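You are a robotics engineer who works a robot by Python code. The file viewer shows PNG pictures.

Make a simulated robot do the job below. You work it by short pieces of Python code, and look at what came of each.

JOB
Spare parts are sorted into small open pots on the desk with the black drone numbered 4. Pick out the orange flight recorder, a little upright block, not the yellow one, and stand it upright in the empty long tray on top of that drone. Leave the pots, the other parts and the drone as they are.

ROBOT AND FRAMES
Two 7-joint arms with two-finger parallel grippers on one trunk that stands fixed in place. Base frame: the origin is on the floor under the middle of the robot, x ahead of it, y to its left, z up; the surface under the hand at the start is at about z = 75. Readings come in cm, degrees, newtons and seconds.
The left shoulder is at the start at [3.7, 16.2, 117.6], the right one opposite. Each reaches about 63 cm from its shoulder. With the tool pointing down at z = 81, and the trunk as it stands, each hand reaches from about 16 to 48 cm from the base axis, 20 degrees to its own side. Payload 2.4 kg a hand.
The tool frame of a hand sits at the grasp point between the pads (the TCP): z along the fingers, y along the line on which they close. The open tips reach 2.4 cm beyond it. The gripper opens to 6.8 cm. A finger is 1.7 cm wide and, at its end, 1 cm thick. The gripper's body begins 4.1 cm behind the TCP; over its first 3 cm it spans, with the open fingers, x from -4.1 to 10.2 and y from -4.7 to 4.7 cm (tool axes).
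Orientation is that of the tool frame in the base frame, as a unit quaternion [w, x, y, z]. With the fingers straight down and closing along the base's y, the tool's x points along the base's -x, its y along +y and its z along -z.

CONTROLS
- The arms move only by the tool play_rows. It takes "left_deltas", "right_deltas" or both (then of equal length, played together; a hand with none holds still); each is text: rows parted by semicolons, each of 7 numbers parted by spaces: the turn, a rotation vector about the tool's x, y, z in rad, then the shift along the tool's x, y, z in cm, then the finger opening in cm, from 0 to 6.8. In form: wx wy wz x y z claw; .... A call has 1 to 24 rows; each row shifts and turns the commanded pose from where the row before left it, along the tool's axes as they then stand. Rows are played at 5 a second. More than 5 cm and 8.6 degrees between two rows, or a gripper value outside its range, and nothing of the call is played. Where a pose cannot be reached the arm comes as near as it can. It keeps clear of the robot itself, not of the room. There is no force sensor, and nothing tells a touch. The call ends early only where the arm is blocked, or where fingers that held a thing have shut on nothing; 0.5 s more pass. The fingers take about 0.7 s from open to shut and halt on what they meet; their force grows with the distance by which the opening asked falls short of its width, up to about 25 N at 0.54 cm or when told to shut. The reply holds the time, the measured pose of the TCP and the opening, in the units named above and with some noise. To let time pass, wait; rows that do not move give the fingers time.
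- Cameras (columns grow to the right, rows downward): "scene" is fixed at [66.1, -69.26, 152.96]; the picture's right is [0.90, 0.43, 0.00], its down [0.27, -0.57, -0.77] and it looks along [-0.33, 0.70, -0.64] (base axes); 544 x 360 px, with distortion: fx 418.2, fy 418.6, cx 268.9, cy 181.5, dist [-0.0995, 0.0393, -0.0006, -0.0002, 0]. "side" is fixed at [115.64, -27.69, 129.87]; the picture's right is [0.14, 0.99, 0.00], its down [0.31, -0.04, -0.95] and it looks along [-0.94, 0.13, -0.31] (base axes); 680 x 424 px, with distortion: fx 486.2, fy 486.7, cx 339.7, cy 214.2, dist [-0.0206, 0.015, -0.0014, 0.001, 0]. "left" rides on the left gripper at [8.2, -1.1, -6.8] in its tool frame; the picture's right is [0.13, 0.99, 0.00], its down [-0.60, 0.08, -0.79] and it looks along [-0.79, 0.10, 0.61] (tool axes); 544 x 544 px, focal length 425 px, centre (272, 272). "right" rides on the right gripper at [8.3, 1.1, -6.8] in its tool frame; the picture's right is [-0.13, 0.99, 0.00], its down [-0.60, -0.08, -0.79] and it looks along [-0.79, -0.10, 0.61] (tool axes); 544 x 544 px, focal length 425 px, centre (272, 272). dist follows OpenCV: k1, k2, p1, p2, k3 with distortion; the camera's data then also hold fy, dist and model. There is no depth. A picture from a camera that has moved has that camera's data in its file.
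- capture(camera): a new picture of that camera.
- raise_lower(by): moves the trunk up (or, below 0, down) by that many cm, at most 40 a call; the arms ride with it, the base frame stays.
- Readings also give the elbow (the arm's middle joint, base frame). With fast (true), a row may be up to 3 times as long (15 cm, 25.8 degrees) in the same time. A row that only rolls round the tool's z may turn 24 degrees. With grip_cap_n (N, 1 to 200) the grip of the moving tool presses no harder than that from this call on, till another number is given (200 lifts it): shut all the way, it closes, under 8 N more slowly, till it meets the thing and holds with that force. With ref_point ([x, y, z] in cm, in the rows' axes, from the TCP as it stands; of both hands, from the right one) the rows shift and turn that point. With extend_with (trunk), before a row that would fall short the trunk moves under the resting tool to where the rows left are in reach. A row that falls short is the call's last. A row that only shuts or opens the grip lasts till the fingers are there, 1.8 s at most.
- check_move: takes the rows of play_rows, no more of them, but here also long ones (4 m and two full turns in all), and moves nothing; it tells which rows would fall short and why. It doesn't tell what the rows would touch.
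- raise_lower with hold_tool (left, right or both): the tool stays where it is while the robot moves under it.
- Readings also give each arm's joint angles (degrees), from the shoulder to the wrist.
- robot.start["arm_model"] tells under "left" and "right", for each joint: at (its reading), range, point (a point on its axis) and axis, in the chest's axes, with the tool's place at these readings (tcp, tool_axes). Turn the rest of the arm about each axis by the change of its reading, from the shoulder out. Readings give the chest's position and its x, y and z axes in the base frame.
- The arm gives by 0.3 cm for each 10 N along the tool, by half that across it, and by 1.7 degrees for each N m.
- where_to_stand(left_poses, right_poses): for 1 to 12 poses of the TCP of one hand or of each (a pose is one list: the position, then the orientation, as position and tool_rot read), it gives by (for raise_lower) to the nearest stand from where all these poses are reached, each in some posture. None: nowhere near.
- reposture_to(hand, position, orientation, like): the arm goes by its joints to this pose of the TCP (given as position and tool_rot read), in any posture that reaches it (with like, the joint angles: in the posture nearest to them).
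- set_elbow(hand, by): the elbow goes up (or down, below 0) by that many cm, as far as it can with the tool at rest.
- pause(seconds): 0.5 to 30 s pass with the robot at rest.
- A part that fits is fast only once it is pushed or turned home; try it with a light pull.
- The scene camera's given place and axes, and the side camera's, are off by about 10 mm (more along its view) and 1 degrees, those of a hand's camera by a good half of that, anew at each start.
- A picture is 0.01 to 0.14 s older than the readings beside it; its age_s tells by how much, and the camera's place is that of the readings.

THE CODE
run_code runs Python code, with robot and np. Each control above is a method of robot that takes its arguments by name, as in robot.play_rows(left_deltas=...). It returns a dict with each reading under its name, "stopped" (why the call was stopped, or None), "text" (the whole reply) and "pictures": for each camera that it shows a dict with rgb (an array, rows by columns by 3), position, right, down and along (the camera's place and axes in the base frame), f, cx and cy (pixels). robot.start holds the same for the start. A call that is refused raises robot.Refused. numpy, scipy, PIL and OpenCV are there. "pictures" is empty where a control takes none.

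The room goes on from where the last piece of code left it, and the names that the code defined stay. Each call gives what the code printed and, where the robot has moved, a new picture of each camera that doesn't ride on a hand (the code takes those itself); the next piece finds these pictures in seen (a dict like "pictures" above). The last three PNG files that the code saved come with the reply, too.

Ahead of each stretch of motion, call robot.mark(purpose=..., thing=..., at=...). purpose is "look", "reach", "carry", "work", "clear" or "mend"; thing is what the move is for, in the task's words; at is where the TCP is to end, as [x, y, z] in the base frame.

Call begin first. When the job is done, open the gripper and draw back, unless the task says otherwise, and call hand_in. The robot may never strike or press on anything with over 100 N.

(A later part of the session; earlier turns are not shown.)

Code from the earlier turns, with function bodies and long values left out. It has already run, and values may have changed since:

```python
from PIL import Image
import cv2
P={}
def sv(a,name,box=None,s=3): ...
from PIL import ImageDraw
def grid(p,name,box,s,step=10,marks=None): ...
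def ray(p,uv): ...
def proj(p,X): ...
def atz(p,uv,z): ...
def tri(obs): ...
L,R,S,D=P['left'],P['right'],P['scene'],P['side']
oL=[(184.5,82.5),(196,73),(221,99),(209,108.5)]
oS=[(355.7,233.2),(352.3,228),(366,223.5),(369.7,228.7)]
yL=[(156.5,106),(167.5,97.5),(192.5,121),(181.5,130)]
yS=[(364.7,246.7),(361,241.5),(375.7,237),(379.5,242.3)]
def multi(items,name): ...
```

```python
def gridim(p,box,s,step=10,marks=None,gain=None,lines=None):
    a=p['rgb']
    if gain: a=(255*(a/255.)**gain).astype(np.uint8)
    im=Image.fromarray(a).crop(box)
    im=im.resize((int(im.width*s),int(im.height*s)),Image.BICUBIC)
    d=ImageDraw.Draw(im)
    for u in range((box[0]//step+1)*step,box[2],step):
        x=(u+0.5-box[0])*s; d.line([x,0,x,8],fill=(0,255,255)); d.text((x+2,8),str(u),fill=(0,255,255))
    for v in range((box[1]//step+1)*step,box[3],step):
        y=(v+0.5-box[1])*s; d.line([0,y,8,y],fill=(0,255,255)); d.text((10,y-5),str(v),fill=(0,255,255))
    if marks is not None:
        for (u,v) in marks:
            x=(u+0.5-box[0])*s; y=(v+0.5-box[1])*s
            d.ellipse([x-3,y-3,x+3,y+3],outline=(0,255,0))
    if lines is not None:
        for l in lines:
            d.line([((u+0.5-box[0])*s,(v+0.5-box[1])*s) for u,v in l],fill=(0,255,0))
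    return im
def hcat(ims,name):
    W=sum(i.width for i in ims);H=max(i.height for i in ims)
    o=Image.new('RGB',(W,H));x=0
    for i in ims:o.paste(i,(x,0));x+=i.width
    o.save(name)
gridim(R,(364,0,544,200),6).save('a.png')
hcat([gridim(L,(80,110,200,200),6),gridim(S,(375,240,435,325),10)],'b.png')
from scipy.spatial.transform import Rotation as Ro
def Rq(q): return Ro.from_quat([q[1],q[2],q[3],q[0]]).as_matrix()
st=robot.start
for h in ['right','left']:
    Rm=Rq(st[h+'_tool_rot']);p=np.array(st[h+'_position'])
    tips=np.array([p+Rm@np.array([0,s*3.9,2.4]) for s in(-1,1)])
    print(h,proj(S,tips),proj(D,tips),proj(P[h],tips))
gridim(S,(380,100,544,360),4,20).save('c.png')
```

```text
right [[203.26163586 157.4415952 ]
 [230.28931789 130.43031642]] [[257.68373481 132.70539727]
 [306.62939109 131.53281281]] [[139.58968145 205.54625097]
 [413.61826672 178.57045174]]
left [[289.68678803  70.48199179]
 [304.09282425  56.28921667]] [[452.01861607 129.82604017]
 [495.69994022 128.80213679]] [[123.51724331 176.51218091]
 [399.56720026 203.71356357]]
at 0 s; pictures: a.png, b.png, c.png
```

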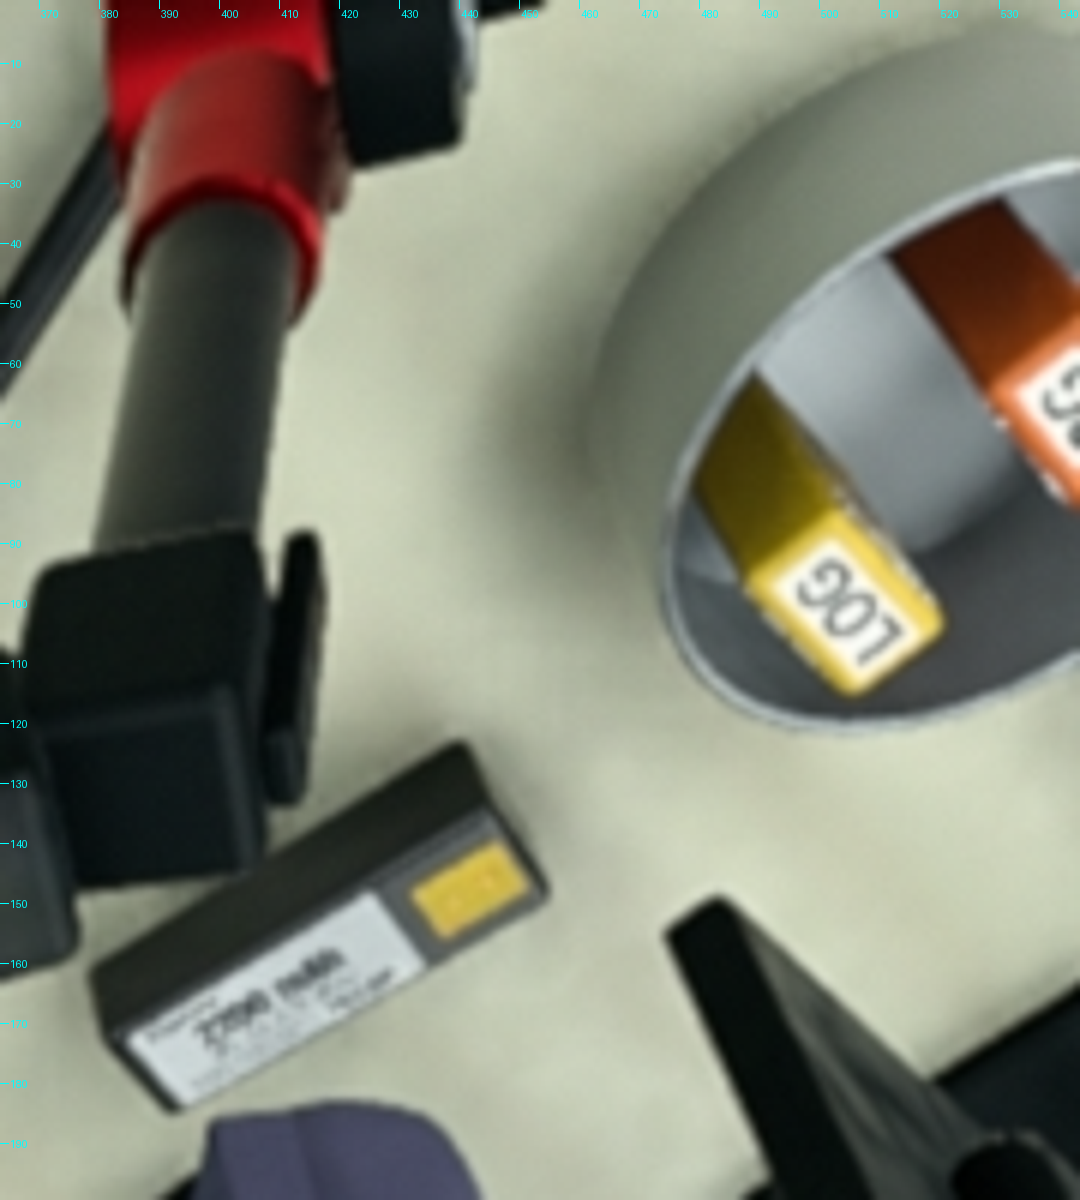

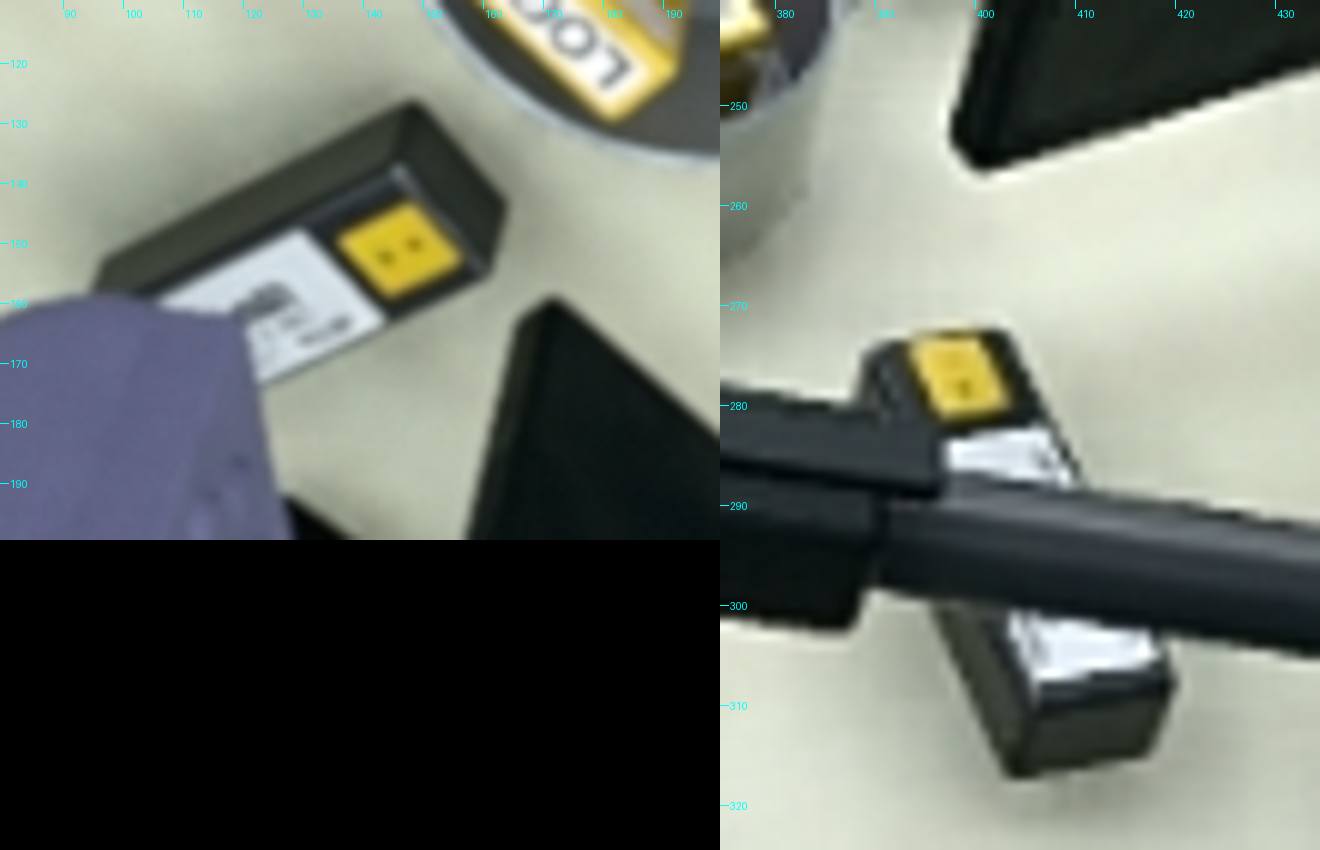

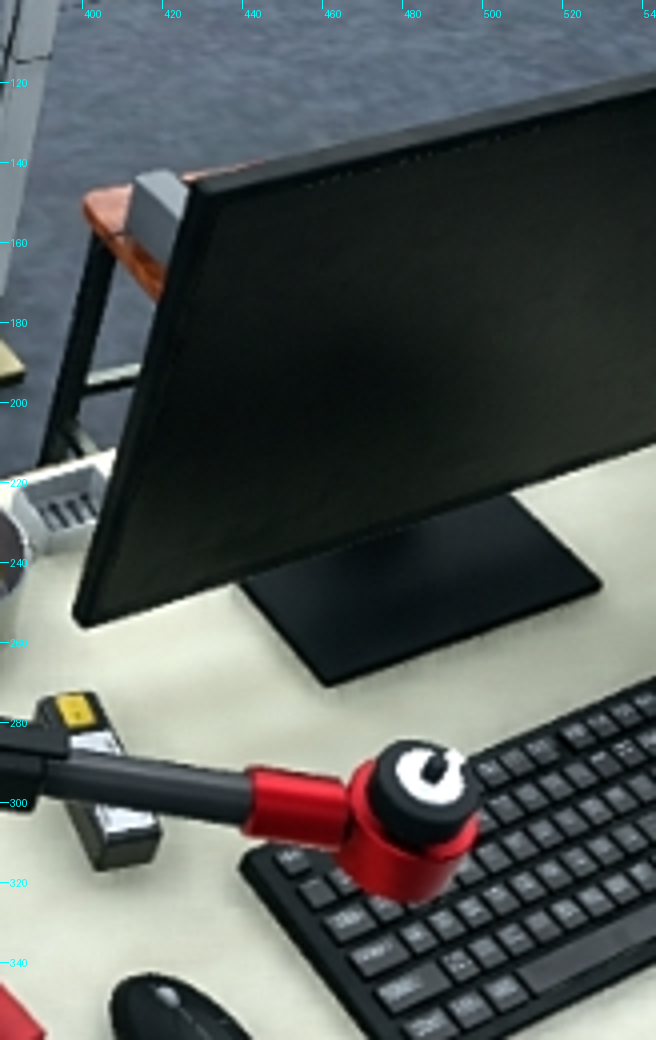

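```python
from scipy.optimize import least_squares
np.set_printoptions(precision=2,suppress=True,linewidth=150)
V={'L':L,'R':R,'S':S,'D':D}
camof={'L':'left','R':'right','S':'scene','D':'side'}
obs={}
for i,n in enumerate('ABCD'):
    obs['o'+n]={'L':oL[i],'S':oS[i]}; obs['y'+n]={'L':yL[i],'S':yS[i],'R':[(488,97),(502.5,84.5),(521,103.5),(505.5,115.7)][i]}
obs['yA']['D']=(450.3,391);obs['yB']['D']=(456,384.5);obs['yD']['D']=(474.5,400.3)
obs['oA'].update(R=(528.5,64.5),D=(462.7,376.3));obs['oB']['D']=(468,370)
obs['bat']=dict(L=(145.8,151.2),R=(441.8,147.7),S=(398.3,277))
obs['bl1']=dict(L=(129.5,147.7),R=(425.3,148),S=(397,283.7))
obs['bl2']=dict(L=(143.7,162.4),R=(434.2,159.8),S=(406.8,282.3))
obs['41']=dict(R=(222,153.7),S=(263.3,241.7),D=(269,231.3))
obs['42']=dict(R=(252,163.5),S=(273.5,236.3),D=(280.3,233.2))
obs['43']=dict(R=(241.3,186.7),S=(280.7,244),D=(273.7,238.3))
obs['44']=dict(R=(212.3,177),S=(270.2,249.7),D=(262.3,236.2))
obs['red']=dict(R=(298,192.3),S=(286.5,218),D=(299.7,222))
obs['btn']=dict(R=(298.7,240),S=(331.7,249.5),D=(300,264.2))
obs['nut']=dict(R=(187.4,257.8),S=(317.8,302),D=(223,276))
obs['pins']=dict(R=(205.5,216.3),S=(296,278),D=(246,262))
obs['t1']=dict(S=(253.7,279.3),D=(224,243))
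obs['t2']=dict(S=(315.5,246.5),D=(293.3,255),R=(286,224))
obs['t3']=dict(S=(337.3,268.3),D=(273.7,270.5),R=(259.5,264))
obs['t4']=dict(S=(274.3,305),D=(200,256.3))
known=[]
for h,os_ in [('right',[dict(S=(211.5,159),D=(265.8,131)),dict(S=(237.5,132),D=(315.3,130))]),('left',[dict(S=(295.5,71.5),D=(458.5,129.5)),dict(S=(310,57.3),D=(502.3,127.8))])]:
    Rm=Rq(st[h+'_tool_rot']);p=np.array(st[h+'_position'])
    for s,o in zip((-1,1),os_): known.append((p+Rm@np.array([0,s*3.9,2.4]),o))
def corr(p,x):
    M=np.c_[p['right'],p['down'],p['along']]
    M2=M@Ro.from_rotvec(x[:3]).as_matrix()
    q=dict(p);q['position']=np.array(p['position'])+M@x[3:6];q['right'],q['down'],q['along']=M2.T
    return q
cams=['left','right','scene','side']
def BA(extra=None):
    names=list(obs)
    X0=np.array([tri([(V[k],uv) for k,uv in obs[n].items()])[0] for n in names])
    def res(x):
        C={k:corr(V[k],x[6*cams.index(camof[k]):][:6]) for k in V}
        X=x[24:].reshape(-1,3);r=[]
        for k in V:
            idx=[i for i,n in enumerate(names) if k in obs[n]]
            if idx: r+=list(((proj(C[k],X[idx])-np.array([obs[names[i]][k] for i in idx]))/0.6).ravel())
        for Xk,o in known:
            for k,uv in o.items(): r+=list((proj(C[k],Xk)[0]-uv)/1.0)
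        for i,c in enumerate(cams):
            f=0.55 if i<2 else 1
            r+=list(x[6*i:6*i+3]/np.radians(0.7*f))+list(x[6*i+3:6*i+6]/(np.array([.7,.7,1.2])*f))
        if extra: r+=list(extra(dict(zip(names,X))))
        return np.array(r)
    s=least_squares(res,np.r_[np.zeros(24),X0.ravel()],loss='soft_l1',x_scale='jac')
    cx={c:s.x[6*i:6*i+6] for i,c in enumerate(cams)}
    for c in cams: print(c,np.degrees(cx[c][:3]),cx[c][3:])
    C={k:corr(V[k],cx[camof[k]]) for k in V}
    X=dict(zip(names,s.x[24:].reshape(-1,3)))
    for n in names: print(n,X[n],{k:round(float(np.linalg.norm(proj(C[k],X[n])[0]-uv)),1) for k,uv in obs[n].items()})
    for Xk,o in known: print({k:proj(C[k],Xk)[0]-uv for k,uv in o.items()})
    return cx,C,X
cx,C,X=BA()
```

```text
left [-0.06  0.04  0.03] [0.07 0.06 0.52]
right [-0.04  0.17 -0.15] [ 0.24 -0.67  0.07]
scene [-0.24 -0.96  0.33] [ 0.05 -0.26 -1.6 ]
side [-0.04 -0.16 -0.2 ] [-0.97  0.19 -0.31]
oA [54.42 -0.6  81.44] {'L': 0.2, 'S': 0.1, 'R': 0.6, 'D': 0.6}
yA [57.66 -3.87 81.51] {'L': 0.2, 'S': 0.3, 'R': 0.5, 'D': 0.3}
oB [53.16  0.67 81.49] {'L': 0.2, 'S': 0.2, 'D': 0.2}
yB [56.41 -2.58 81.48] {'L': 0.2, 'S': 0.4, 'R': 0.4, 'D': 0.5}
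oC [55.78  3.44 81.55] {'L': 0.0, 'S': 0.0}
yC [59.08  0.19 81.44] {'L': 0.1, 'S': 0.1, 'R': 0.1}
oD [57.11  2.11 81.59] {'L': 0.1, 'S': 0.1}
yD [60.36 -1.17 81.61] {'L': 0.4, 'S': 0.2, 'R': 0.2, 'D': 0.2}
bat [66.61 -6.51 78.33] {'L': 0.1, 'R': 0.1, 'S': 0.1}
bl1 [66.46 -8.65 78.22] {'L': 0.3, 'R': 0.1, 'S': 1.7}
bl2 [68.71 -7.07 78.13] {'L': 0.2, 'R': 0.2, 'S': 0.2}
41 [ 45.21 -30.05 103.79] {'R': 0.1, 'S': 0.2, 'D': 0.2}
42 [ 46.22 -28.28 103.79] {'R': 0.1, 'S': 0.0, 'D': 0.3}
43 [ 48.06 -29.33 103.79] {'R': 0.1, 'S': 0.4, 'D': 0.4}
44 [ 46.99 -31.11 103.78] {'R': 0.3, 'S': 0.1, 'D': 0.6}
red [ 47.25 -25.41 105.83] {'R': 0.0, 'S': 0.1, 'D': 0.1}
btn [ 55.46 -25.88 102.6 ] {'R': 0.2, 'S': 0.4, 'D': 0.4}
nut [ 56.99 -35.98 102.23] {'R': 0.1, 'S': 0.1, 'D': 0.2}
pins [ 52.34 -33.16 101.99] {'R': 0.3, 'S': 0.1, 'D': 0.9}
t1 [ 46.93 -36.72 102.9 ] {'S': 0.1, 'D': 0.1}
t2 [ 53.   -26.7  102.98] {'S': 0.3, 'D': 0.2, 'R': 0.0}
t3 [ 57.7  -29.51 103.  ] {'S': 0.3, 'D': 0.7, 'R': 0.3}
t4 [ 51.71 -39.55 102.96] {'S': 0.2, 'D': 0.2}
{'S': array([ 0.08, -0.47]), 'D': array([-0.05,  0.29])}
{'S': array([ 0.12, -0.19]), 'D': array([-0.89,  0.28])}
{'S': array([-0.09,  0.32]), 'D': array([ 0.56, -0.44])}
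{'S': array([-0.44,  0.19]), 'D': array([0.28, 0.38])}
at 0 s; pictures: none, as the robot has not moved
```

```python
def px(box,s,x,y): return (x/s+box[0]-.5,y/s+box[1]-.5)
rimL=[px((130,15),8,*q) for q in [(430,270),(600,303),(760,415),(878,660),(820,855),(570,975),(330,920),(160,735),(118,570),(165,410),(260,318)]]
rimS=[px((330,205),13,*q) for q in [(410,200),(600,245),(700,335),(742,440),(680,570),(490,630),(300,588),(190,480),(160,380),(200,280),(290,220)]]
rimR=[px((364,0),6,*q) for q in [(1060,167),(890,245),(755,360),(668,560),(720,690),(860,724),(1050,668)]]
def rr(x):
    r=[]
    for k,l in (('L',rimL),('S',rimS),('R',rimR)):
        for uv in l: r.append(np.linalg.norm(atz(C[k],uv,x[2])[:2]-x[:2])-x[3])
    return r
s=least_squares(rr,[56,0,81,5]);print('rim',s.x,np.array(s.fun))
rim=s.x
print('yellow bottom B',[atz(C['L'],(174,72),z) for z in (75,75.5,76)])
print('mon bottom',tri([(C['L'],(168.5,161)),(C['R'],(479,152)),(C['S'],(399,255))]))
print('mon top',tri([(C['L'],(115,384)),(C['S'],(429,145)),(C['D'],(497,220))]))
print('mon top far', [atz(C['S'],(543,119),z) for z in (108,110,112)], [atz(C['L'],(275,440),z) for z in (108,110,112)])
print('gps',tri([(C['R'],(144,186)),(C['S'],(238.5,226.5)),(C['D'],(246,194))]))
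print('motor front',tri([(C['R'],(323,371)),(C['S'],(488.5,290)),(C['D'],(327.5,360))]))
print('motor back',tri([(C['S'],(116,236)),(C['D'],(222,193))]))
print('folded hinge top',tri([(C['S'],(301,211)),(C['D'],(346,248)),(C['R'],(402,128))]))
print('folded motor',tri([(C['L'],(60,0)),(C['D'],(385,329)),(C['R'],(452,0))]))
print('switch',tri([(C['S'],(326,297)),(C['D'],(216,261)),(C['R'],(181,287))]))
def pose(pos,yaw,tilt=0,tilt2=0):
    # yaw: direction (deg) of the tool's -x in base; tilt: fingers lean toward that direction
    Rm=Ro.from_euler('z',yaw,degrees=True).as_matrix()@Ro.from_euler('y',-tilt,degrees=True).as_matrix()@Ro.from_euler('x',tilt2,degrees=True).as_matrix()@np.diag([-1,1,-1.])
    return np.array(pos,float),Rm
def quat(Rm):
    q=Ro.from_matrix(Rm).as_quat();return [float(q[3]),float(q[0]),float(q[1]),float(q[2])]
def pl(p): return [float(v) for v in p[0]]+quat(p[1])
for h in ['left','right']:
  for tilt in (0,15,30):
    for yaw in (45.7,-44.3):
        try:
            r=robot.where_to_stand(**{h+'_poses':[pl(pose([55.1,1.4,81],yaw,tilt))]})
            print(h,tilt,yaw,r['text'][:200])
        except Exception as e: print(e)
```

```text
rim [56.38  0.11 80.72  5.33] [ 0.05  0.02 -0.04  0.06  0.06 -0.    0.1  -0.01  0.01  0.02  0.04  0.01  0.08 -0.06 -0.03 -0.03 -0.01  0.13 -0.06 -0.05 -0.03 -0.    0.03 -0.11
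 -0.04 -0.02  0.04 -0.07 -0.08]
yellow bottom B [array([56.86, -2.74, 75.  ]), array([56.59, -2.66, 75.5 ]), array([56.32, -2.58, 76.  ])]
mon bottom (array([65.35, -2.96, 81.48]), [0.02, 0.06, 0.04])
mon top (array([ 65.32,  -3.27, 111.57]), [0.18, 0.12, 0.22])
mon top far [array([ 86.39,  23.41, 108.  ]), array([ 85.53,  19.36, 110.  ]), array([ 84.68,  15.3 , 112.  ])] [array([ 92.85,  14.51, 108.  ]), array([ 85.92,  13.54, 110.  ]), array([ 78.98,  12.56, 112.  ])]
gps (array([ 42.8 , -33.28, 109.19]), [0.05, 0.07, 0.03])
motor front (array([ 79.24, -24.76, 103.81]), [0.09, 0.09, 0.09])
motor back (array([ 22.39, -39.29, 103.7 ]), [0.12, 0.12])
folded hinge top (array([ 46.83, -18.19, 101.02]), [0.14, 0.15, 0.14])
folded motor (array([ 45.76, -11.  ,  85.28]), [0.6, 0.42, 0.26])
switch (array([ 58.09, -36.51, 104.79]), [0.15, 0.1, 0.15])
left 0 45.7 by: None
left 0 -44.3 by: None
left 15 45.7 by: None
left 15 -44.3 by: None
left 30 45.7 by: None
left 30 -44.3 by: -30.0
right 0 45.7 by: None
right 0 -44.3 by: None
right 15 45.7 by: None
right 15 -44.3 by: None
right 30 45.7 by: -30.0
right 30 -44.3 by: None
at 0 s; pictures: scene, side
```

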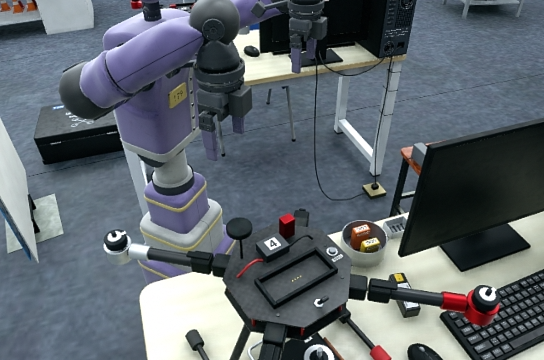

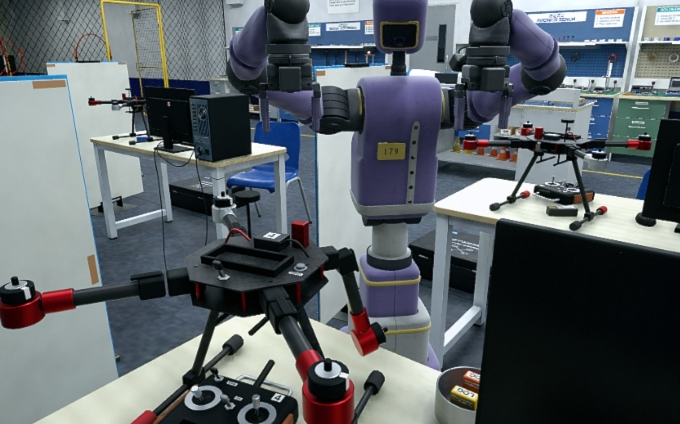

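```python
am=st['arm_model']['right']
at=np.array(am['at']);rng=np.array(am['range']);pts=np.array(am['point']);axs=np.array(am['axis'])
chp=np.array(st['chest position']);chA=np.array(st['chest axes']).T
def fk(q,dz=0,chp=chp,chA=chA):
    Rm=np.eye(3);t=np.zeros(3);J=[]
    for i in range(7):
        J.append(Rm@pts[i]+t)
        Ri=Ro.from_rotvec(axs[i]/np.linalg.norm(axs[i])*np.radians(q[i]-at[i])).as_matrix()
        t=t+Rm@(pts[i]-Ri@pts[i]);Rm=Rm@Ri
    p=Rm@np.array(am['tcp'])+t;A=Rm@np.array(am['tool_axes']).T
    o=chp+[0,0,dz]
    return chA@p+o,chA@A,np.array(J)@chA.T+o
print(fk(at))
def ik(P_,dz,q0,w=0.002):
    def f(q):
        p,A,J=fk(q,dz)
        return np.r_[p-P_[0],20*Ro.from_matrix(A@P_[1].T).as_rotvec(),w*(q-q0)]
    s=least_squares(f,np.clip(q0,rng[:,0]+.1,rng[:,1]-.1),bounds=(rng[:,0],rng[:,1]))
    return s.x,np.linalg.norm(s.fun[:6])
FL=np.diag([-1,-1,1.])
def posef(pos,yaw,tilt):
    p,Rm=pose(pos,yaw,tilt);return p,Rm@FL
for tilt in (25,28,30,33,36,40,45):
    for nm,f in (('cam low',pose),('cam high',posef)):
        G=f([54.7,1.0,80.7],45.7,tilt)
        r=robot.where_to_stand(right_poses=[pl(G)])
        print(tilt,nm,r['text'][:100],'wrist',G[0]-16.6*G[1][:,2])
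print('desk',[atz(C['S'],uv,75) for uv in [(140,297),(150,283),(200,272),(146,355),(330,234),(408,211)]])
```

```text
(array([ 36.54, -25.84, 120.53]), array([[-1.,  0.,  0.],
       [ 0.,  1., -0.],
       [-0., -0., -1.]]), array([[  3.66, -10.04, 117.56],
       [  3.66, -16.16, 117.55],
       [  7.45, -21.71, 120.07],
       [ 18.06, -33.01, 126.92],
       [ 24.58, -32.31, 130.65],
       [ 36.46, -25.83, 137.13],
       [ 36.49, -25.83, 131.64]]))
25 cam low by: -30.0 wrist [49.8  -4.02 95.74]
25 cam high by: -30.0 wrist [49.8  -4.02 95.74]
28 cam low by: -30.0 wrist [49.26 -4.58 95.36]
28 cam high by: -30.0 wrist [49.26 -4.58 95.36]
30 cam low by: -30.0 wrist [48.9  -4.94 95.08]
30 cam high by: -30.0 wrist [48.9  -4.94 95.08]
33 cam low by: -30.0 wrist [48.39 -5.47 94.62]
33 cam high by: -30.0 wrist [48.39 -5.47 94.62]
36 cam low by: -30.0 wrist [47.89 -5.98 94.13]
36 cam high by: -30.0 wrist [47.89 -5.98 94.13]
40 cam low by: -30.0 wrist [47.25 -6.64 93.42]
40 cam high by: -30.0 wrist [47.25 -6.64 93.42]
45 cam low by: -30.0 wrist [46.5  -7.4  92.44]
45 cam high by: -30.0 wrist [46.5  -7.4  92.44]
desk [array([ 15.3 , -34.13,  75.  ]), array([ 14.94, -29.98,  75.  ]), array([ 23.75, -22.14,  75.  ]), array([ 25.33, -44.76,  75.  ]), array([47.42,  2.52, 75.  ]), array([64.02, 19.56, 75.  ])]
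at 0 s; pictures: scene, side
```

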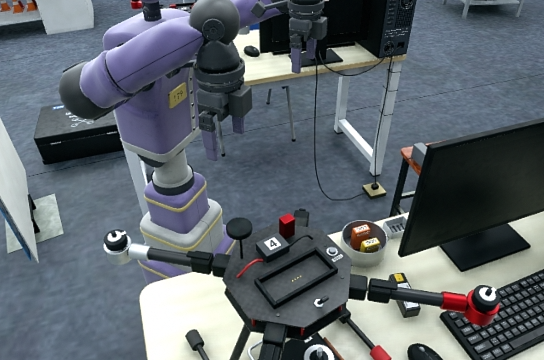

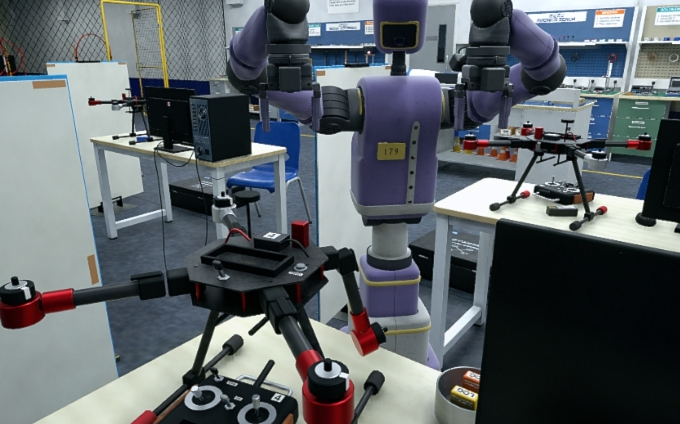

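```python
def wts(ps):
    r=robot.where_to_stand(right_poses=[pl(p) for p in ps]);return r.get('by',r['text'])
for z in (125,117,110,100,95,90,80,70):
    print(z,[(x,wts([posef([x,-16.2,z],0,90)])) for x in (62,64,66,68,70,73,76)])
rs=np.random.RandomState(0)
for nm,f in (('cam low',pose),('cam high',posef)):
    G=f([54.2,1.2,80.9],45.7,38)
    print(nm)
    for i in range(14):
        q,e=ik(G,-24,rs.uniform(rng[:,0],rng[:,1]))
        if e<0.1: print(q,fk(q,-24)[2][3])
```

```text
125 [(62, 0.0), (64, None), (66, None), (68, None), (70, None), (73, None), (76, None)]
117 [(62, 0.0), (64, 0.0), (66, None), (68, None), (70, None), (73, None), (76, None)]
110 [(62, -10.0), (64, -10.0), (66, None), (68, None), (70, None), (73, None), (76, None)]
100 [(62, -20.0), (64, -20.0), (66, -20.0), (68, None), (70, None), (73, None), (76, None)]
95 [(62, -30.0), (64, -30.0), (66, -30.0), (68, -30.0), (70, None), (73, None), (76, None)]
90 [(62, -30.0), (64, -30.0), (66, -30.0), (68, -30.0), (70, None), (73, None), (76, None)]
80 [(62, -30.0), (64, -30.0), (66, -30.0), (68, -30.0), (70, None), (73, None), (76, None)]
70 [(62, -30.0), (64, -30.0), (66, -30.0), (68, None), (70, None), (73, None), (76, None)]
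cam low
[ 104.1     6.17 -116.6    44.72  -53.79   43.15  162.85] [ 27.52 -16.39  96.67]
[ 74.92  -3.85 -26.66  44.5   40.04 -76.25 -21.77] [ 26.92 -13.39  88.05]
[ 74.59 -23.    24.47  44.43  -6.78 -82.22 -41.97] [25.63 -7.82 88.39]
[ 74.59 -23.    24.45  44.43  -6.77 -82.22 -41.95] [25.63 -7.82 88.39]
[ 77.22  -0.19 -37.65  44.52  50.06 -72.95 -18.34] [ 27.16 -14.48  88.69]
[ 74.26  -5.41 -22.36  44.41  36.09 -77.35 -23.29] [ 26.81 -12.92  87.88]
cam high
[ 85.37   6.31 -65.03  44.44  74.59 -62.99 167.22] [ 27.59 -16.43  91.1 ]
[ 102.74    6.79 -112.69   44.72  -58.44   44.47  -15.87] [ 27.57 -16.58  96.27]
[ 91.8    8.25 -83.    44.64 -89.08  55.85 -11.62] [ 27.7  -17.02  93.01]
[ 112.77   -1.6  -147.     44.7   -11.28   36.35  -33.77] [ 26.95 -14.05  99.21]
at 0 s; pictures: scene, side
```

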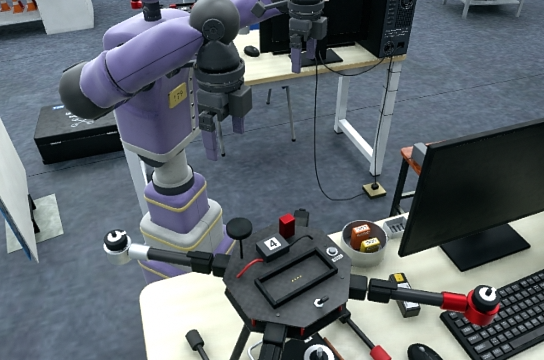

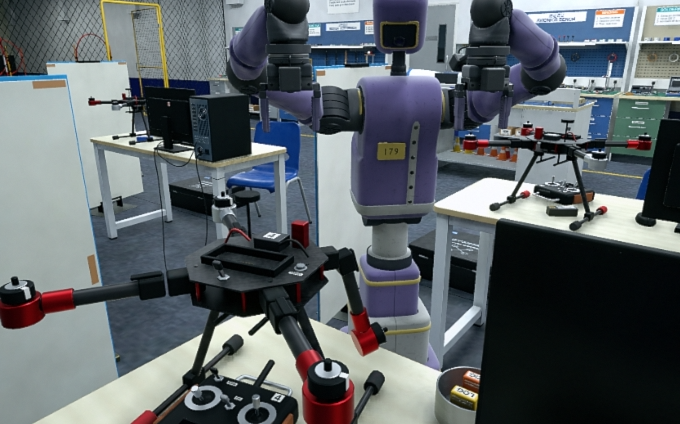

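```python
for tilt in (35,40,45):
    print(tilt,[(yaw,wts([posef([52.3,-33.1,107.3],yaw,tilt),posef([52.3,-33.1,111],yaw,tilt)])) for yaw in (20,25,30,35,40,45,50)])
def boxl(x0,x1,y0,y1,z0,z1):
    ls=[]
    for z in (z0,z1): ls.append([(x0,y0,z),(x1,y0,z),(x1,y1,z),(x0,y1,z),(x0,y0,z)])
    for x in (x0,x1):
        for y in (y0,y1): ls.append([(x,y,z0),(x,y,z1)])
    return [np.array(l) for l in ls]
def circ(r,z,c=(0,0)): 
    a=np.linspace(0,2*np.pi,40);return [np.c_[c[0]+r*np.cos(a),c[1]+r*np.sin(a),z+0*a]]
Rm=Rq(st['right_tool_rot']);p=np.array(st['right_position'])
ls=boxl(-4.1,-2,-1.7,1.7,-7.5,-4.1)+boxl(-2.2,2.2,-3.8,3.8,-7.5,-4.1)+circ(4,-10)+circ(4,-12)
ls=[l@Rm.T+p for l in ls]
hcat([gridim(S,(150,0,290,175),5,20,gain=.6,lines=[proj(C['S'],l) for l in ls]),gridim(D,(220,0,350,140),6,20,gain=.6,lines=[proj(C['D'],l) for l in ls])],'a.png')
tc=np.mean([X['t%d'%i] for i in (1,2,3,4)],0);tl=X['t2']-X['t1']+X['t3']-X['t4'];ta=np.degrees(np.arctan2(tl[1],tl[0]));print(tc,ta)
Rt=Ro.from_euler('z',ta,degrees=True).as_matrix()
ls=[l@Rt.T+tc for l in boxl(-5.35,5.35,-2.25,2.25,-1,0)]
gridim(S,(245,238,345,315),12,10,gain=.5,lines=[proj(C['S'],l) for l in ls]).save('b.png')
hcat([gridim(S,(150,0,290,175),5,20,gain=.6),gridim(D,(220,0,350,140),6,20,gain=.6)],'c.png')
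```

```text
35 [(20, None), (25, None), (30, None), (35, None), (40, None), (45, None), (50, None)]
40 [(20, None), (25, None), (30, None), (35, None), (40, None), (45, None), (50, None)]
45 [(20, 0.0), (25, None), (30, None), (35, None), (40, None), (45, None), (50, None)]
[ 52.33 -33.12 102.96] 58.99554033951685
at 0 s; pictures: scene, side, a.png, b.png, c.png
```

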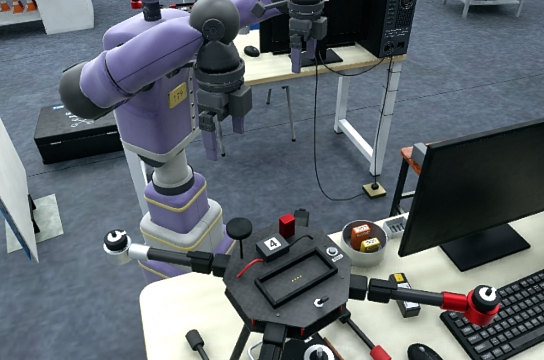

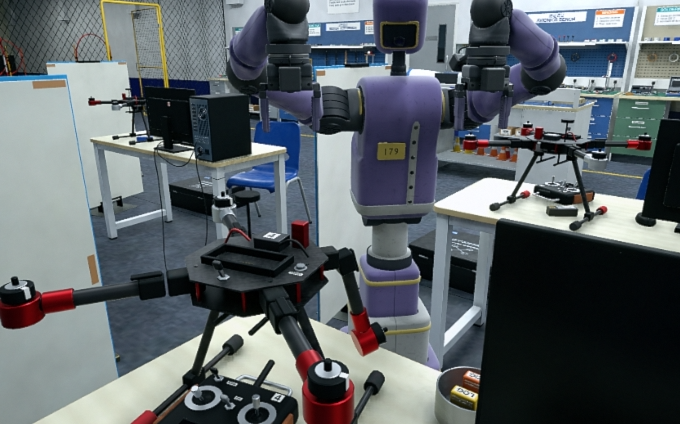

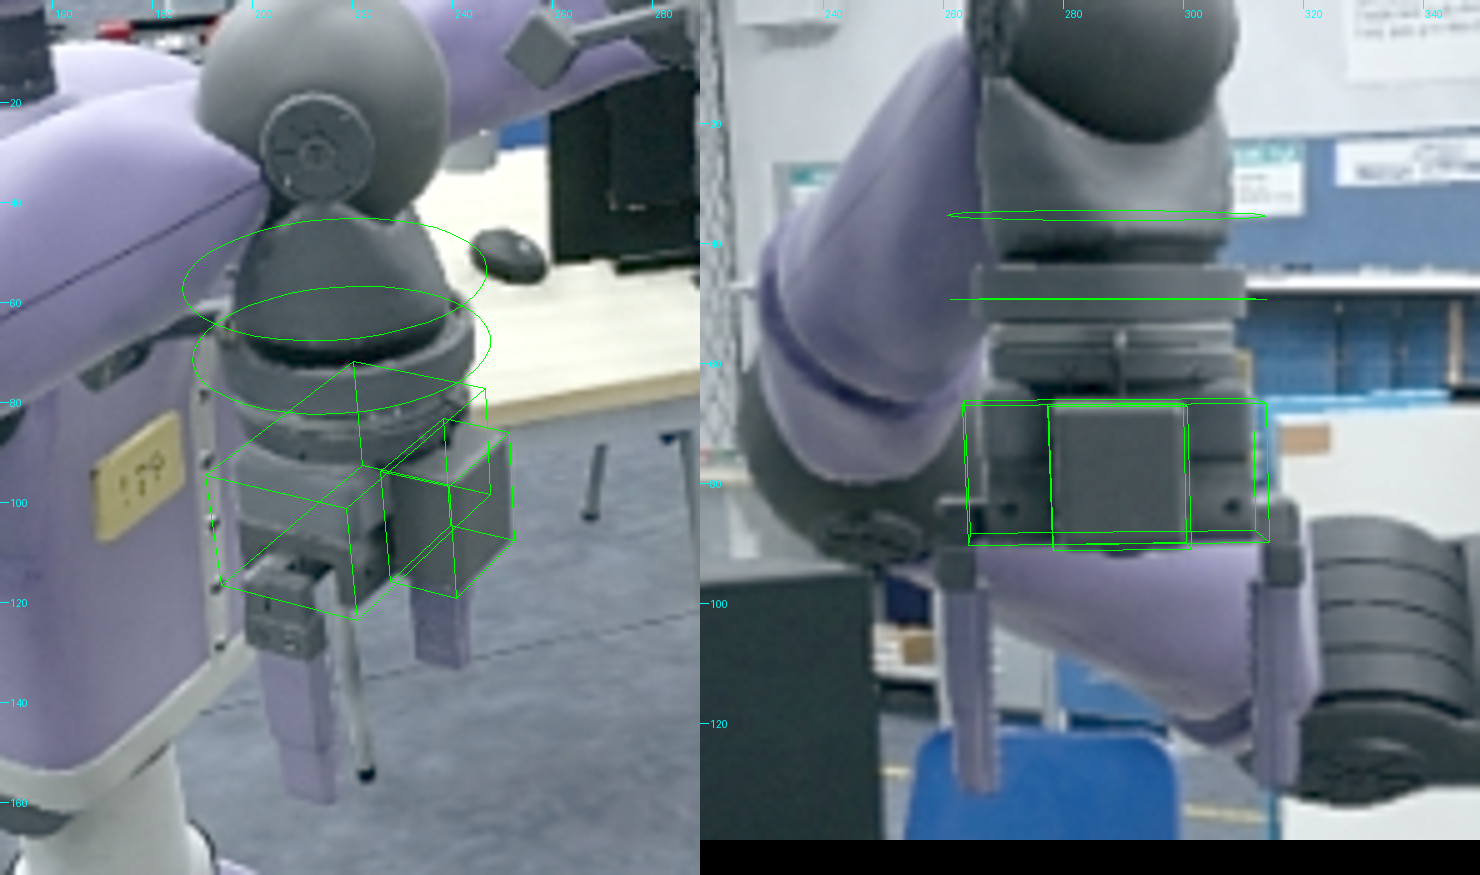

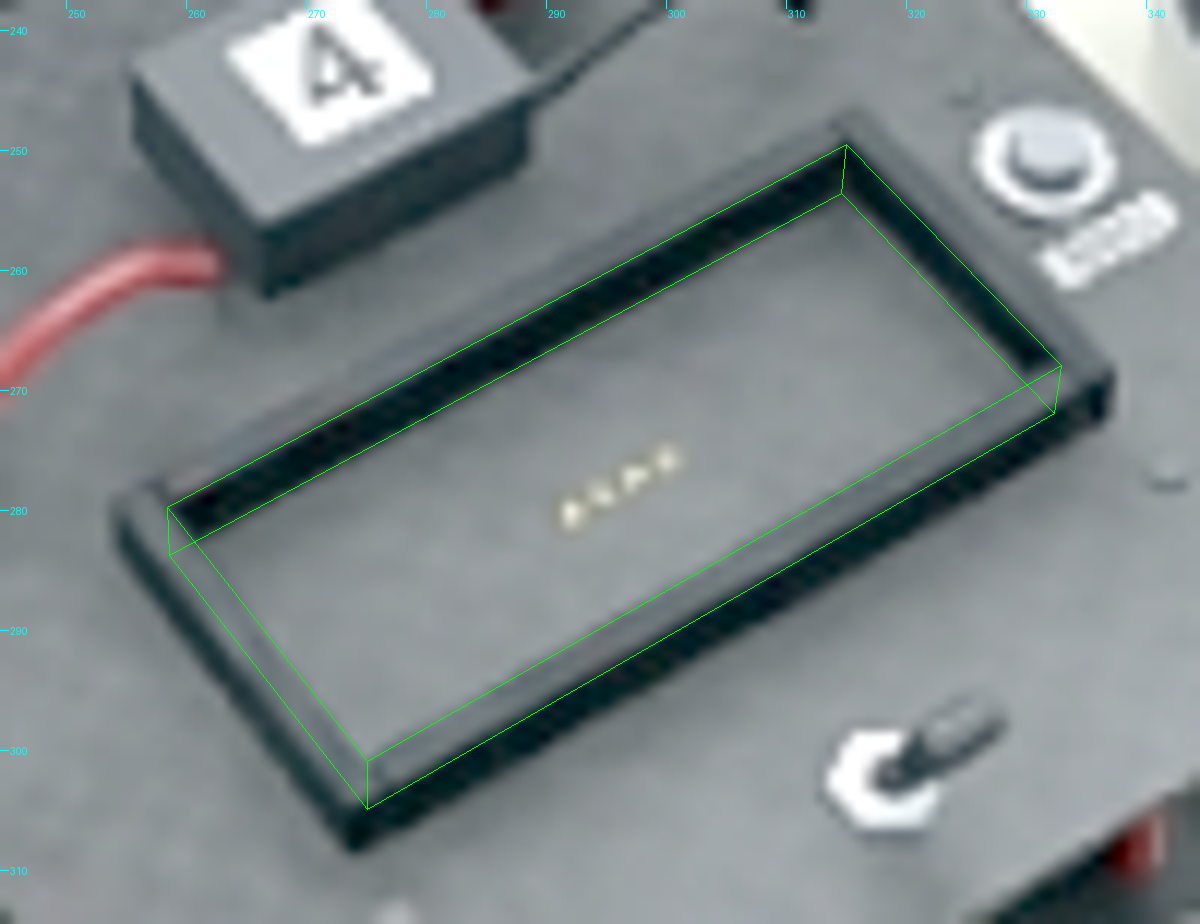

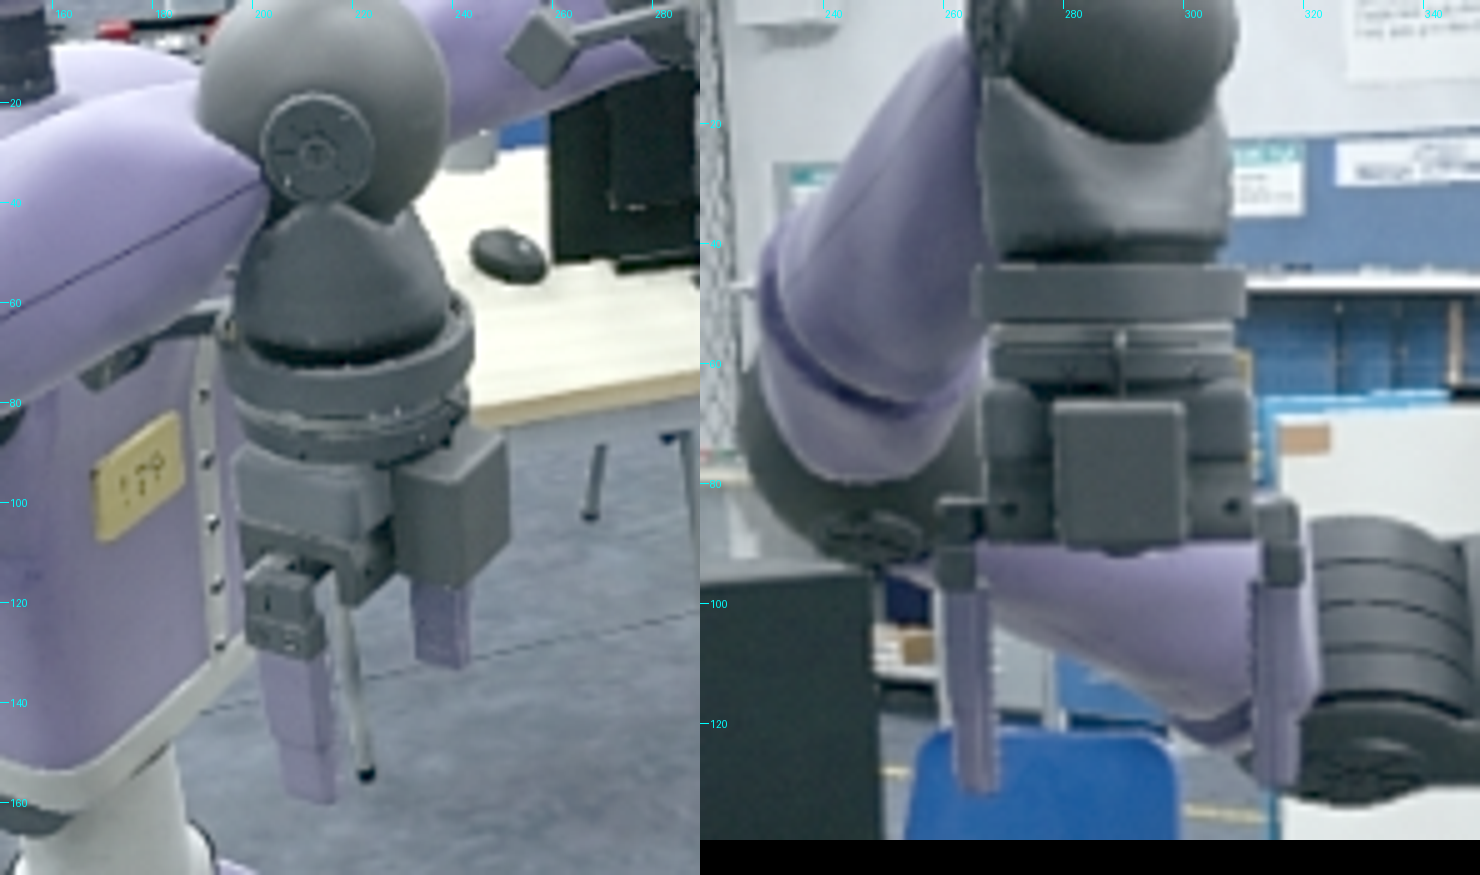

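```python
from scipy.spatial.transform import Slerp
def rows_from(poses,opens):
    out=[]
    for a,b,o in zip(poses[:-1],poses[1:],opens):
        w=Ro.from_matrix(a[1].T@b[1]).as_rotvec();d=a[1].T@(b[0]-a[0])
        out.append(' '.join('%.5f'%v for v in np.r_[w,d])+' %.2f'%o)
    return '; '.join(out)
def cur(r,h='right'): return np.array(r[h+'_position'],float),Rq(r[h+'_tool_rot'])
def interp(a,b,n):
    sl=Slerp([0,1],Ro.from_matrix([a[1],b[1]]))
    return [(a[0]+(b[0]-a[0])*t,sl(t).as_matrix()) for t in np.linspace(0,1,n+1)[1:]]
P0=cur(st)
mid=posef([45,-20,118],70,20)
for tilt in (35,40,45,50):
    for yaw in (25,35,45,59):
        T=posef([52.3,-33.1,107.3],yaw,tilt)
        ps=[P0,mid,(T[0]+[0,0,4],T[1]),T]
        r=robot.check_move(right_deltas=rows_from(ps,[6.8]*3))
        w=T[0]-16.6*T[1][:,2]-[3.66,-16.16,117.55]
        print(tilt,yaw,round(np.linalg.norm(w),1),r['text'][:420])
```

```text
35 25 45.3 every row is in reach
35 35 46.7 right hand would fall short: row 2, 3 (row 2: the arm is stretched; short by 2.1 cm and 5.0 degrees; another posture of the arm reaches the last pose; with extend_with the robot looks for a place from which the rows are in reach)
35 45 48.2 right hand would fall short: row 2, 3 (row 2: the arm is stretched; short by 5.2 cm and 9.0 degrees; no clear posture reaches the last pose from here; it does with the tool turned by [3.0, -27.0, -12.0] degrees about the base axes; with extend_with the robot looks for a place from which the rows are in reach)
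35 59 50.5 right hand would fall short: row 2, 3 (row 2: the arm is stretched; short by 8.1 cm and 9.0 degrees; no clear posture reaches the last pose from here; it does with the tool turned by [-13.0, -21.0, -17.0] degrees about the base axes; with extend_with the robot looks for a place from which the rows are in reach)
40 25 44.6 every row is in reach
40 35 46.1 every row is in reach
40 45 47.9 right hand would fall short: row 2, 3 (row 2: the arm is stretched; short by 4.7 cm and 9.0 degrees; no clear posture reaches the last pose from here; it does with the tool turned by [3.0, -27.0, -14.0] degrees about the base axes; with extend_with the robot looks for a place from which the rows are in reach)
40 59 50.5 right hand would fall short: row 2, 3 (row 2: the arm is stretched; short by 7.8 cm and 11.0 degrees; no clear posture reaches the last pose from here; it does with the tool turned by [-12.0, -20.0, -19.0] degrees about the base axes; with extend_with the robot looks for a place from which the rows are in reach)
45 25 43.9 every row is in reach
45 35 45.7 every row is in reach
45 45 47.6 right hand would fall short: row 2, 3 (row 2: the arm is stretched; short by 3.8 cm and 8.0 degrees; no clear posture reaches the last pose from here; it does with the tool turned by [4.0, -26.0, -15.0] degrees about the base axes; with extend_with the robot looks for a place from which the rows are in reach)
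45 59 50.5 right hand would fall short: row 2, 3 (row 2: the arm is stretched; short by 7.6 cm and 12.0 degrees; no clear posture reaches the last pose from here; it does with the tool turned by [-11.0, -18.0, -21.0] degrees about the base axes; with extend_with the robot looks for a place from which the rows are in reach)
50 25 43.3 every row is in reach
50 35 45.3 every row is in reach
50 45 47.4 right hand would fall short: row 2, 3 (row 2: the arm is stretched; short by 2.9 cm and 7.0 degrees; no clear posture reaches the last pose from here; it does with the tool turned by [-7.0, -7.0, -11.0] degrees about the base axes; with extend_with the robot looks for a place from which the rows are in reach)
50 59 50.5 right hand would fall short: row 2, 3 (row 2: the arm is stretched; short by 7.3 cm and 14.0 degrees; no clear posture reaches the last pose from here; it does with the tool turned by [-10.0, -17.0, -23.0] degrees about the base axes; with extend_with the robot looks for a place from which the rows are in reach)
at 0 s; pictures: scene, side
```

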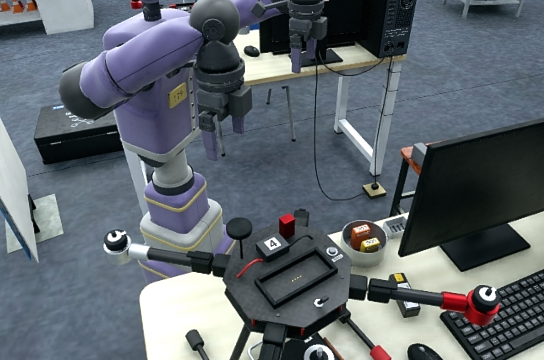

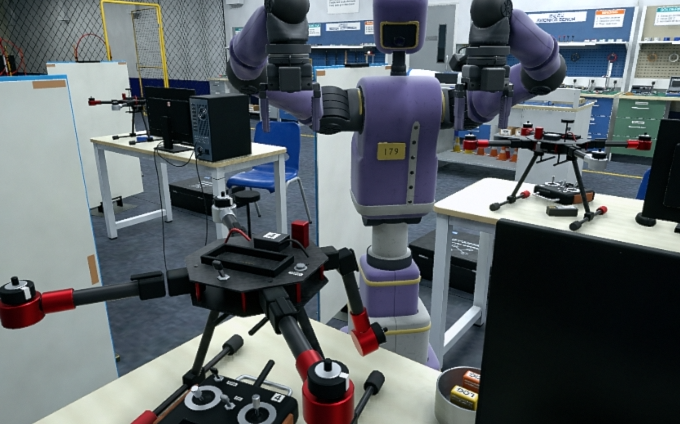

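```python
def sdbox(Q,x0,x1,y0,y1,z0,z1):
    c=np.array([x0+x1,y0+y1,z0+z1])/2;h=np.array([x1-x0,y1-y0,z1-z0])/2
    d=np.abs(Q-c)-h
    return np.linalg.norm(np.maximum(d,0),axis=1)+np.minimum(d.max(1),0)
def sdcyl(Q,r,z0,z1):
    d=np.c_[np.hypot(Q[:,0],Q[:,1])-r,np.abs(Q[:,2]-(z0+z1)/2)-(z1-z0)/2]
    return np.linalg.norm(np.maximum(d,0),axis=1)+np.minimum(d.max(1),0)
def clear(Pp,W,o):
    Q=(W-Pp[0])@Pp[1];Qa=Q.copy();Qa[:,1]=np.abs(Qa[:,1]);h=o/2
    parts=dict(tip=sdbox(Qa,-.85,.85,h,h+1,0.3,2.4),fing=sdbox(Qa,-.95,.95,h,h+1.25,-3,0.3),car=sdbox(Qa,-1.1,1.1,h,h+1.35,-5.2,-3),
      body=sdbox(Q,-2.1,2.1,-3.5,3.5,-8,-4.1),blk=sdbox(Q,-4.1,-2,-1.7,1.7,-7.5,-4.1),wr=sdcyl(Q,3.6,-20,-7.5),cam=sdbox(Q,2,10.2,-3.5,3.5,-11,-4.1))
    k=min(parts,key=lambda k:parts[k].min());return k,round(float(parts[k].min()),2)
def cylpts(c,rs_,z0,z1):
    a=np.linspace(0,2*np.pi,180)
    return np.concatenate([np.c_[c[0]+r*np.cos(a),c[1]+r*np.sin(a),z+0*a] for r in rs_ for z in np.linspace(z0,z1,12)])
gps=cylpts((42.8,-33.3),(1,1.95),108,109.3);pot=cylpts(rim[:2],(5.2,5.5),75,80.75)
def u(a): return np.array([np.cos(np.radians(a)),np.sin(np.radians(a)),0])
oc=np.mean([X['o'+n] for n in 'ABCD'],0);ov=X['oC']-X['oB']+X['oD']-X['oA'];oa=np.degrees(np.arctan2(ov[1],ov[0]));print(oc,oa)
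for tilt in (35,38,40,43):
    G=posef(oc-0.5*u(45.7)+[0,0,-.9],45.7,tilt)
    print(tilt,'pot',clear(G,pot,3.0),clear(G,pot,2.0))
    for yaw in (28,33):
        print('  ',yaw,[(s_,clear(posef(tc+s_*u(59)-.5*u(yaw)+[0,0,4.1],yaw,tilt),gps,3.2)) for s_ in (0,-1,-2,-2.7)])
def ease(n,a=0.2):
    t=(np.arange(n)+.5)/n;v=np.minimum(1,np.minimum(t,1-t)/a);s=np.cumsum(v);return s/s[-1]
H=posef(oc-0.5*u(45.7)+[0,0,26.5],45.7,40)
sl=Slerp([0,1],Ro.from_matrix([P0[1],H[1]]))
ss=ease(22,0.18)
path=[P0]+[(P0[0]+(H[0]-P0[0])*np.array([s,s,s**1.5]),sl(min(s,1)).as_matrix()) for s in ss]
ops=[6.8-3.8*min(1,max(0,(i-9)/10)) for i in range(22)]
rows1=rows_from(path,ops)
print(robot.check_move(right_deltas=rows1)['text'])
q=at.copy()
for p_ in path[1::3]:
    q,e=ik(p_,0,q);print(p_[0],q,fk(q)[2][3],'cam',p_[0]+p_[1]@[10,0,-6])
```

```text
[55.12  1.4  81.52] 45.87366747190867
35 pot ('fing', 0.32) ('fing', 0.77)
   28 [(0, ('blk', 0.98)), (-1, ('body', 1.14)), (-2, ('body', 0.79)), (-2.7, ('body', 0.7))]
   33 [(0, ('blk', 1.52)), (-1, ('body', 1.14)), (-2, ('body', 0.92)), (-2.7, ('body', 0.94))]
38 pot ('fing', 0.3) ('fing', 0.74)
   28 [(0, ('blk', 0.84)), (-1, ('body', 0.9)), (-2, ('body', 0.6)), (-2.7, ('body', 0.56))]
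   33 [(0, ('body', 1.3)), (-1, ('body', 0.93)), (-2, ('body', 0.78)), (-2.7, ('body', 0.86))]
40 pot ('fing', 0.29) ('fing', 0.71)
   28 [(0, ('blk', 0.76)), (-1, ('body', 0.73)), (-2, ('body', 0.47)), (-2.7, ('body', 0.47))]
   33 [(0, ('body', 1.13)), (-1, ('body', 0.79)), (-2, ('body', 0.7)), (-2.7, ('body', 0.82))]
43 pot ('fing', 0.25) ('blk', 0.57)
   28 [(0, ('blk', 0.68)), (-1, ('body', 0.48)), (-2, ('body', 0.29)), (-2.7, ('body', 0.36))]
   33 [(0, ('body', 0.87)), (-1, ('body', 0.59)), (-2, ('body', 0.59)), (-2.7, ('body', 0.78))]
every row is in reach
[ 37.25 -25.88 120.25] [ 126.73   49.29  -95.11   73.38  -73.87  115.   -152.28] [ 18.56 -32.58 126.9 ] cam [ 27.28 -25.77 126.3 ]
[ 39.11 -23.03 119.8 ] [ 124.16   43.5   -95.03   66.29  -69.57  112.27 -138.55] [ 20.31 -30.73 127.02] cam [ 29.59 -21.17 126.28]
[ 42.04 -18.52 118.46] [ 119.77   36.26  -94.63   57.98  -63.93  105.33 -117.06] [ 22.49 -28.2  126.47] cam [ 34.06 -14.32 125.86]
[ 44.97 -14.02 116.63] [115.4   31.01 -94.36  53.92 -60.16  94.98 -95.28] [ 24.06 -26.24 125.39] cam [ 39.31  -8.33 125.1 ]
[ 47.91  -9.51 114.41] [111.29  26.67 -95.01  53.23 -58.85  81.52 -72.76] [ 25.24 -24.56 124.09] cam [ 44.97  -3.43 123.93]
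[ 50.84  -5.   111.87] [107.67  21.19 -97.44  52.59 -60.22  66.54 -49.09] [ 26.31 -22.38 122.78] cam [ 50.61   0.32 122.25]
[ 53.66  -0.66 109.16] [ 104.46   12.45 -101.81   47.29  -63.24   53.33  -25.2 ] [ 27.26 -18.81 121.43] cam [ 55.63   2.94 120.07]
[ 54.77   1.05 108.02] [ 102.87    7.38 -103.8    42.24  -64.4    49.36  -16.09] [ 27.51 -16.7  120.71] cam [ 57.43   3.77 119.04]
at 0 s; pictures: scene, side
```

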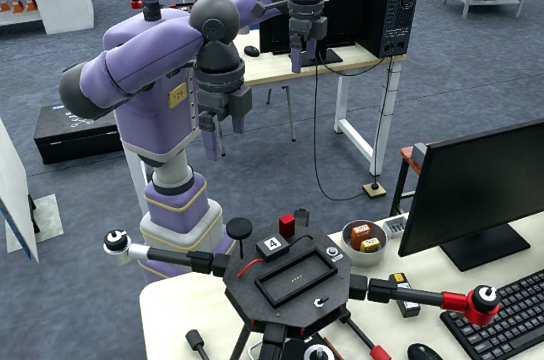

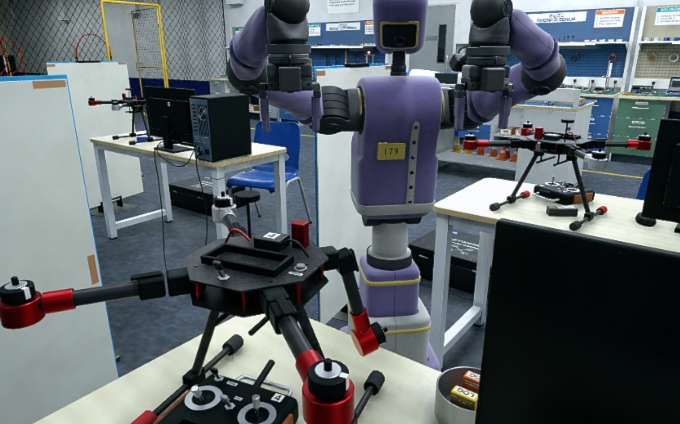

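```python
def meas(n=6):
    rs_=[robot.capture(camera='right') for i in range(n)]
    ps=np.array([r['right_position'] for r in rs_]);Rm=Ro.from_matrix([Rq(r['right_tool_rot']) for r in rs_]).mean().as_matrix()
    pic=dict(rs_[-1]['pictures']['right'])
    pic['rgb']=np.mean([r['pictures']['right']['rgb'] for r in rs_[1:]],0).astype(np.uint8)
    for k in ('position','right','down','along'): pic[k]=np.mean([r['pictures']['right'][k] for r in rs_],0)
    print('pos',ps.mean(0),'sd',ps.std(0),'open',rs_[-1]['right_opening'])
    return (ps.mean(0),Rm),pic,rs_[-1]
def avgpic(c,n=5):
    ps=[robot.capture(camera=c)['pictures'][c] for i in range(n)]
    p=dict(ps[-1]);p['rgb']=np.mean([q['rgb'] for q in ps],0).astype(np.uint8);return p
P0,_,_=meas()
sl=Slerp([0,1],Ro.from_matrix([P0[1],H[1]]))
path=[P0]+[(P0[0]+(H[0]-P0[0])*np.array([s,s,s**1.5]),sl(min(s,1)).as_matrix()) for s in ss]
robot.mark(purpose='reach',thing='orange flight recorder',at=[54.8,1.0,80.6])
r=robot.play_rows(right_deltas=rows_from(path,ops));print(r['text'])
P1,R1,_=meas()
gridim(R1,(0,0,544,544),2,20,marks=proj(corr(R1,cx['right']),[X[a+b] for a in 'oy' for b in 'ABCD'])).save('a.png')
```

```text
Traceback (most recent call last):
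  File "code13", line 13, in <module>
    P0,_,_=meas()
           ~~~~^^
  File "code13", line 4, in meas
    ps=np.array([r['right_position'] for r in rs_]);Rm=Ro.from_matrix([Rq(r['right_tool_rot']) for r in rs_]).mean().as_matrix()
                 ~^^^^^^^^^^^^^^^^^^
KeyError: 'right_position'
at 0 s; pictures: none, as the robot has not moved
```

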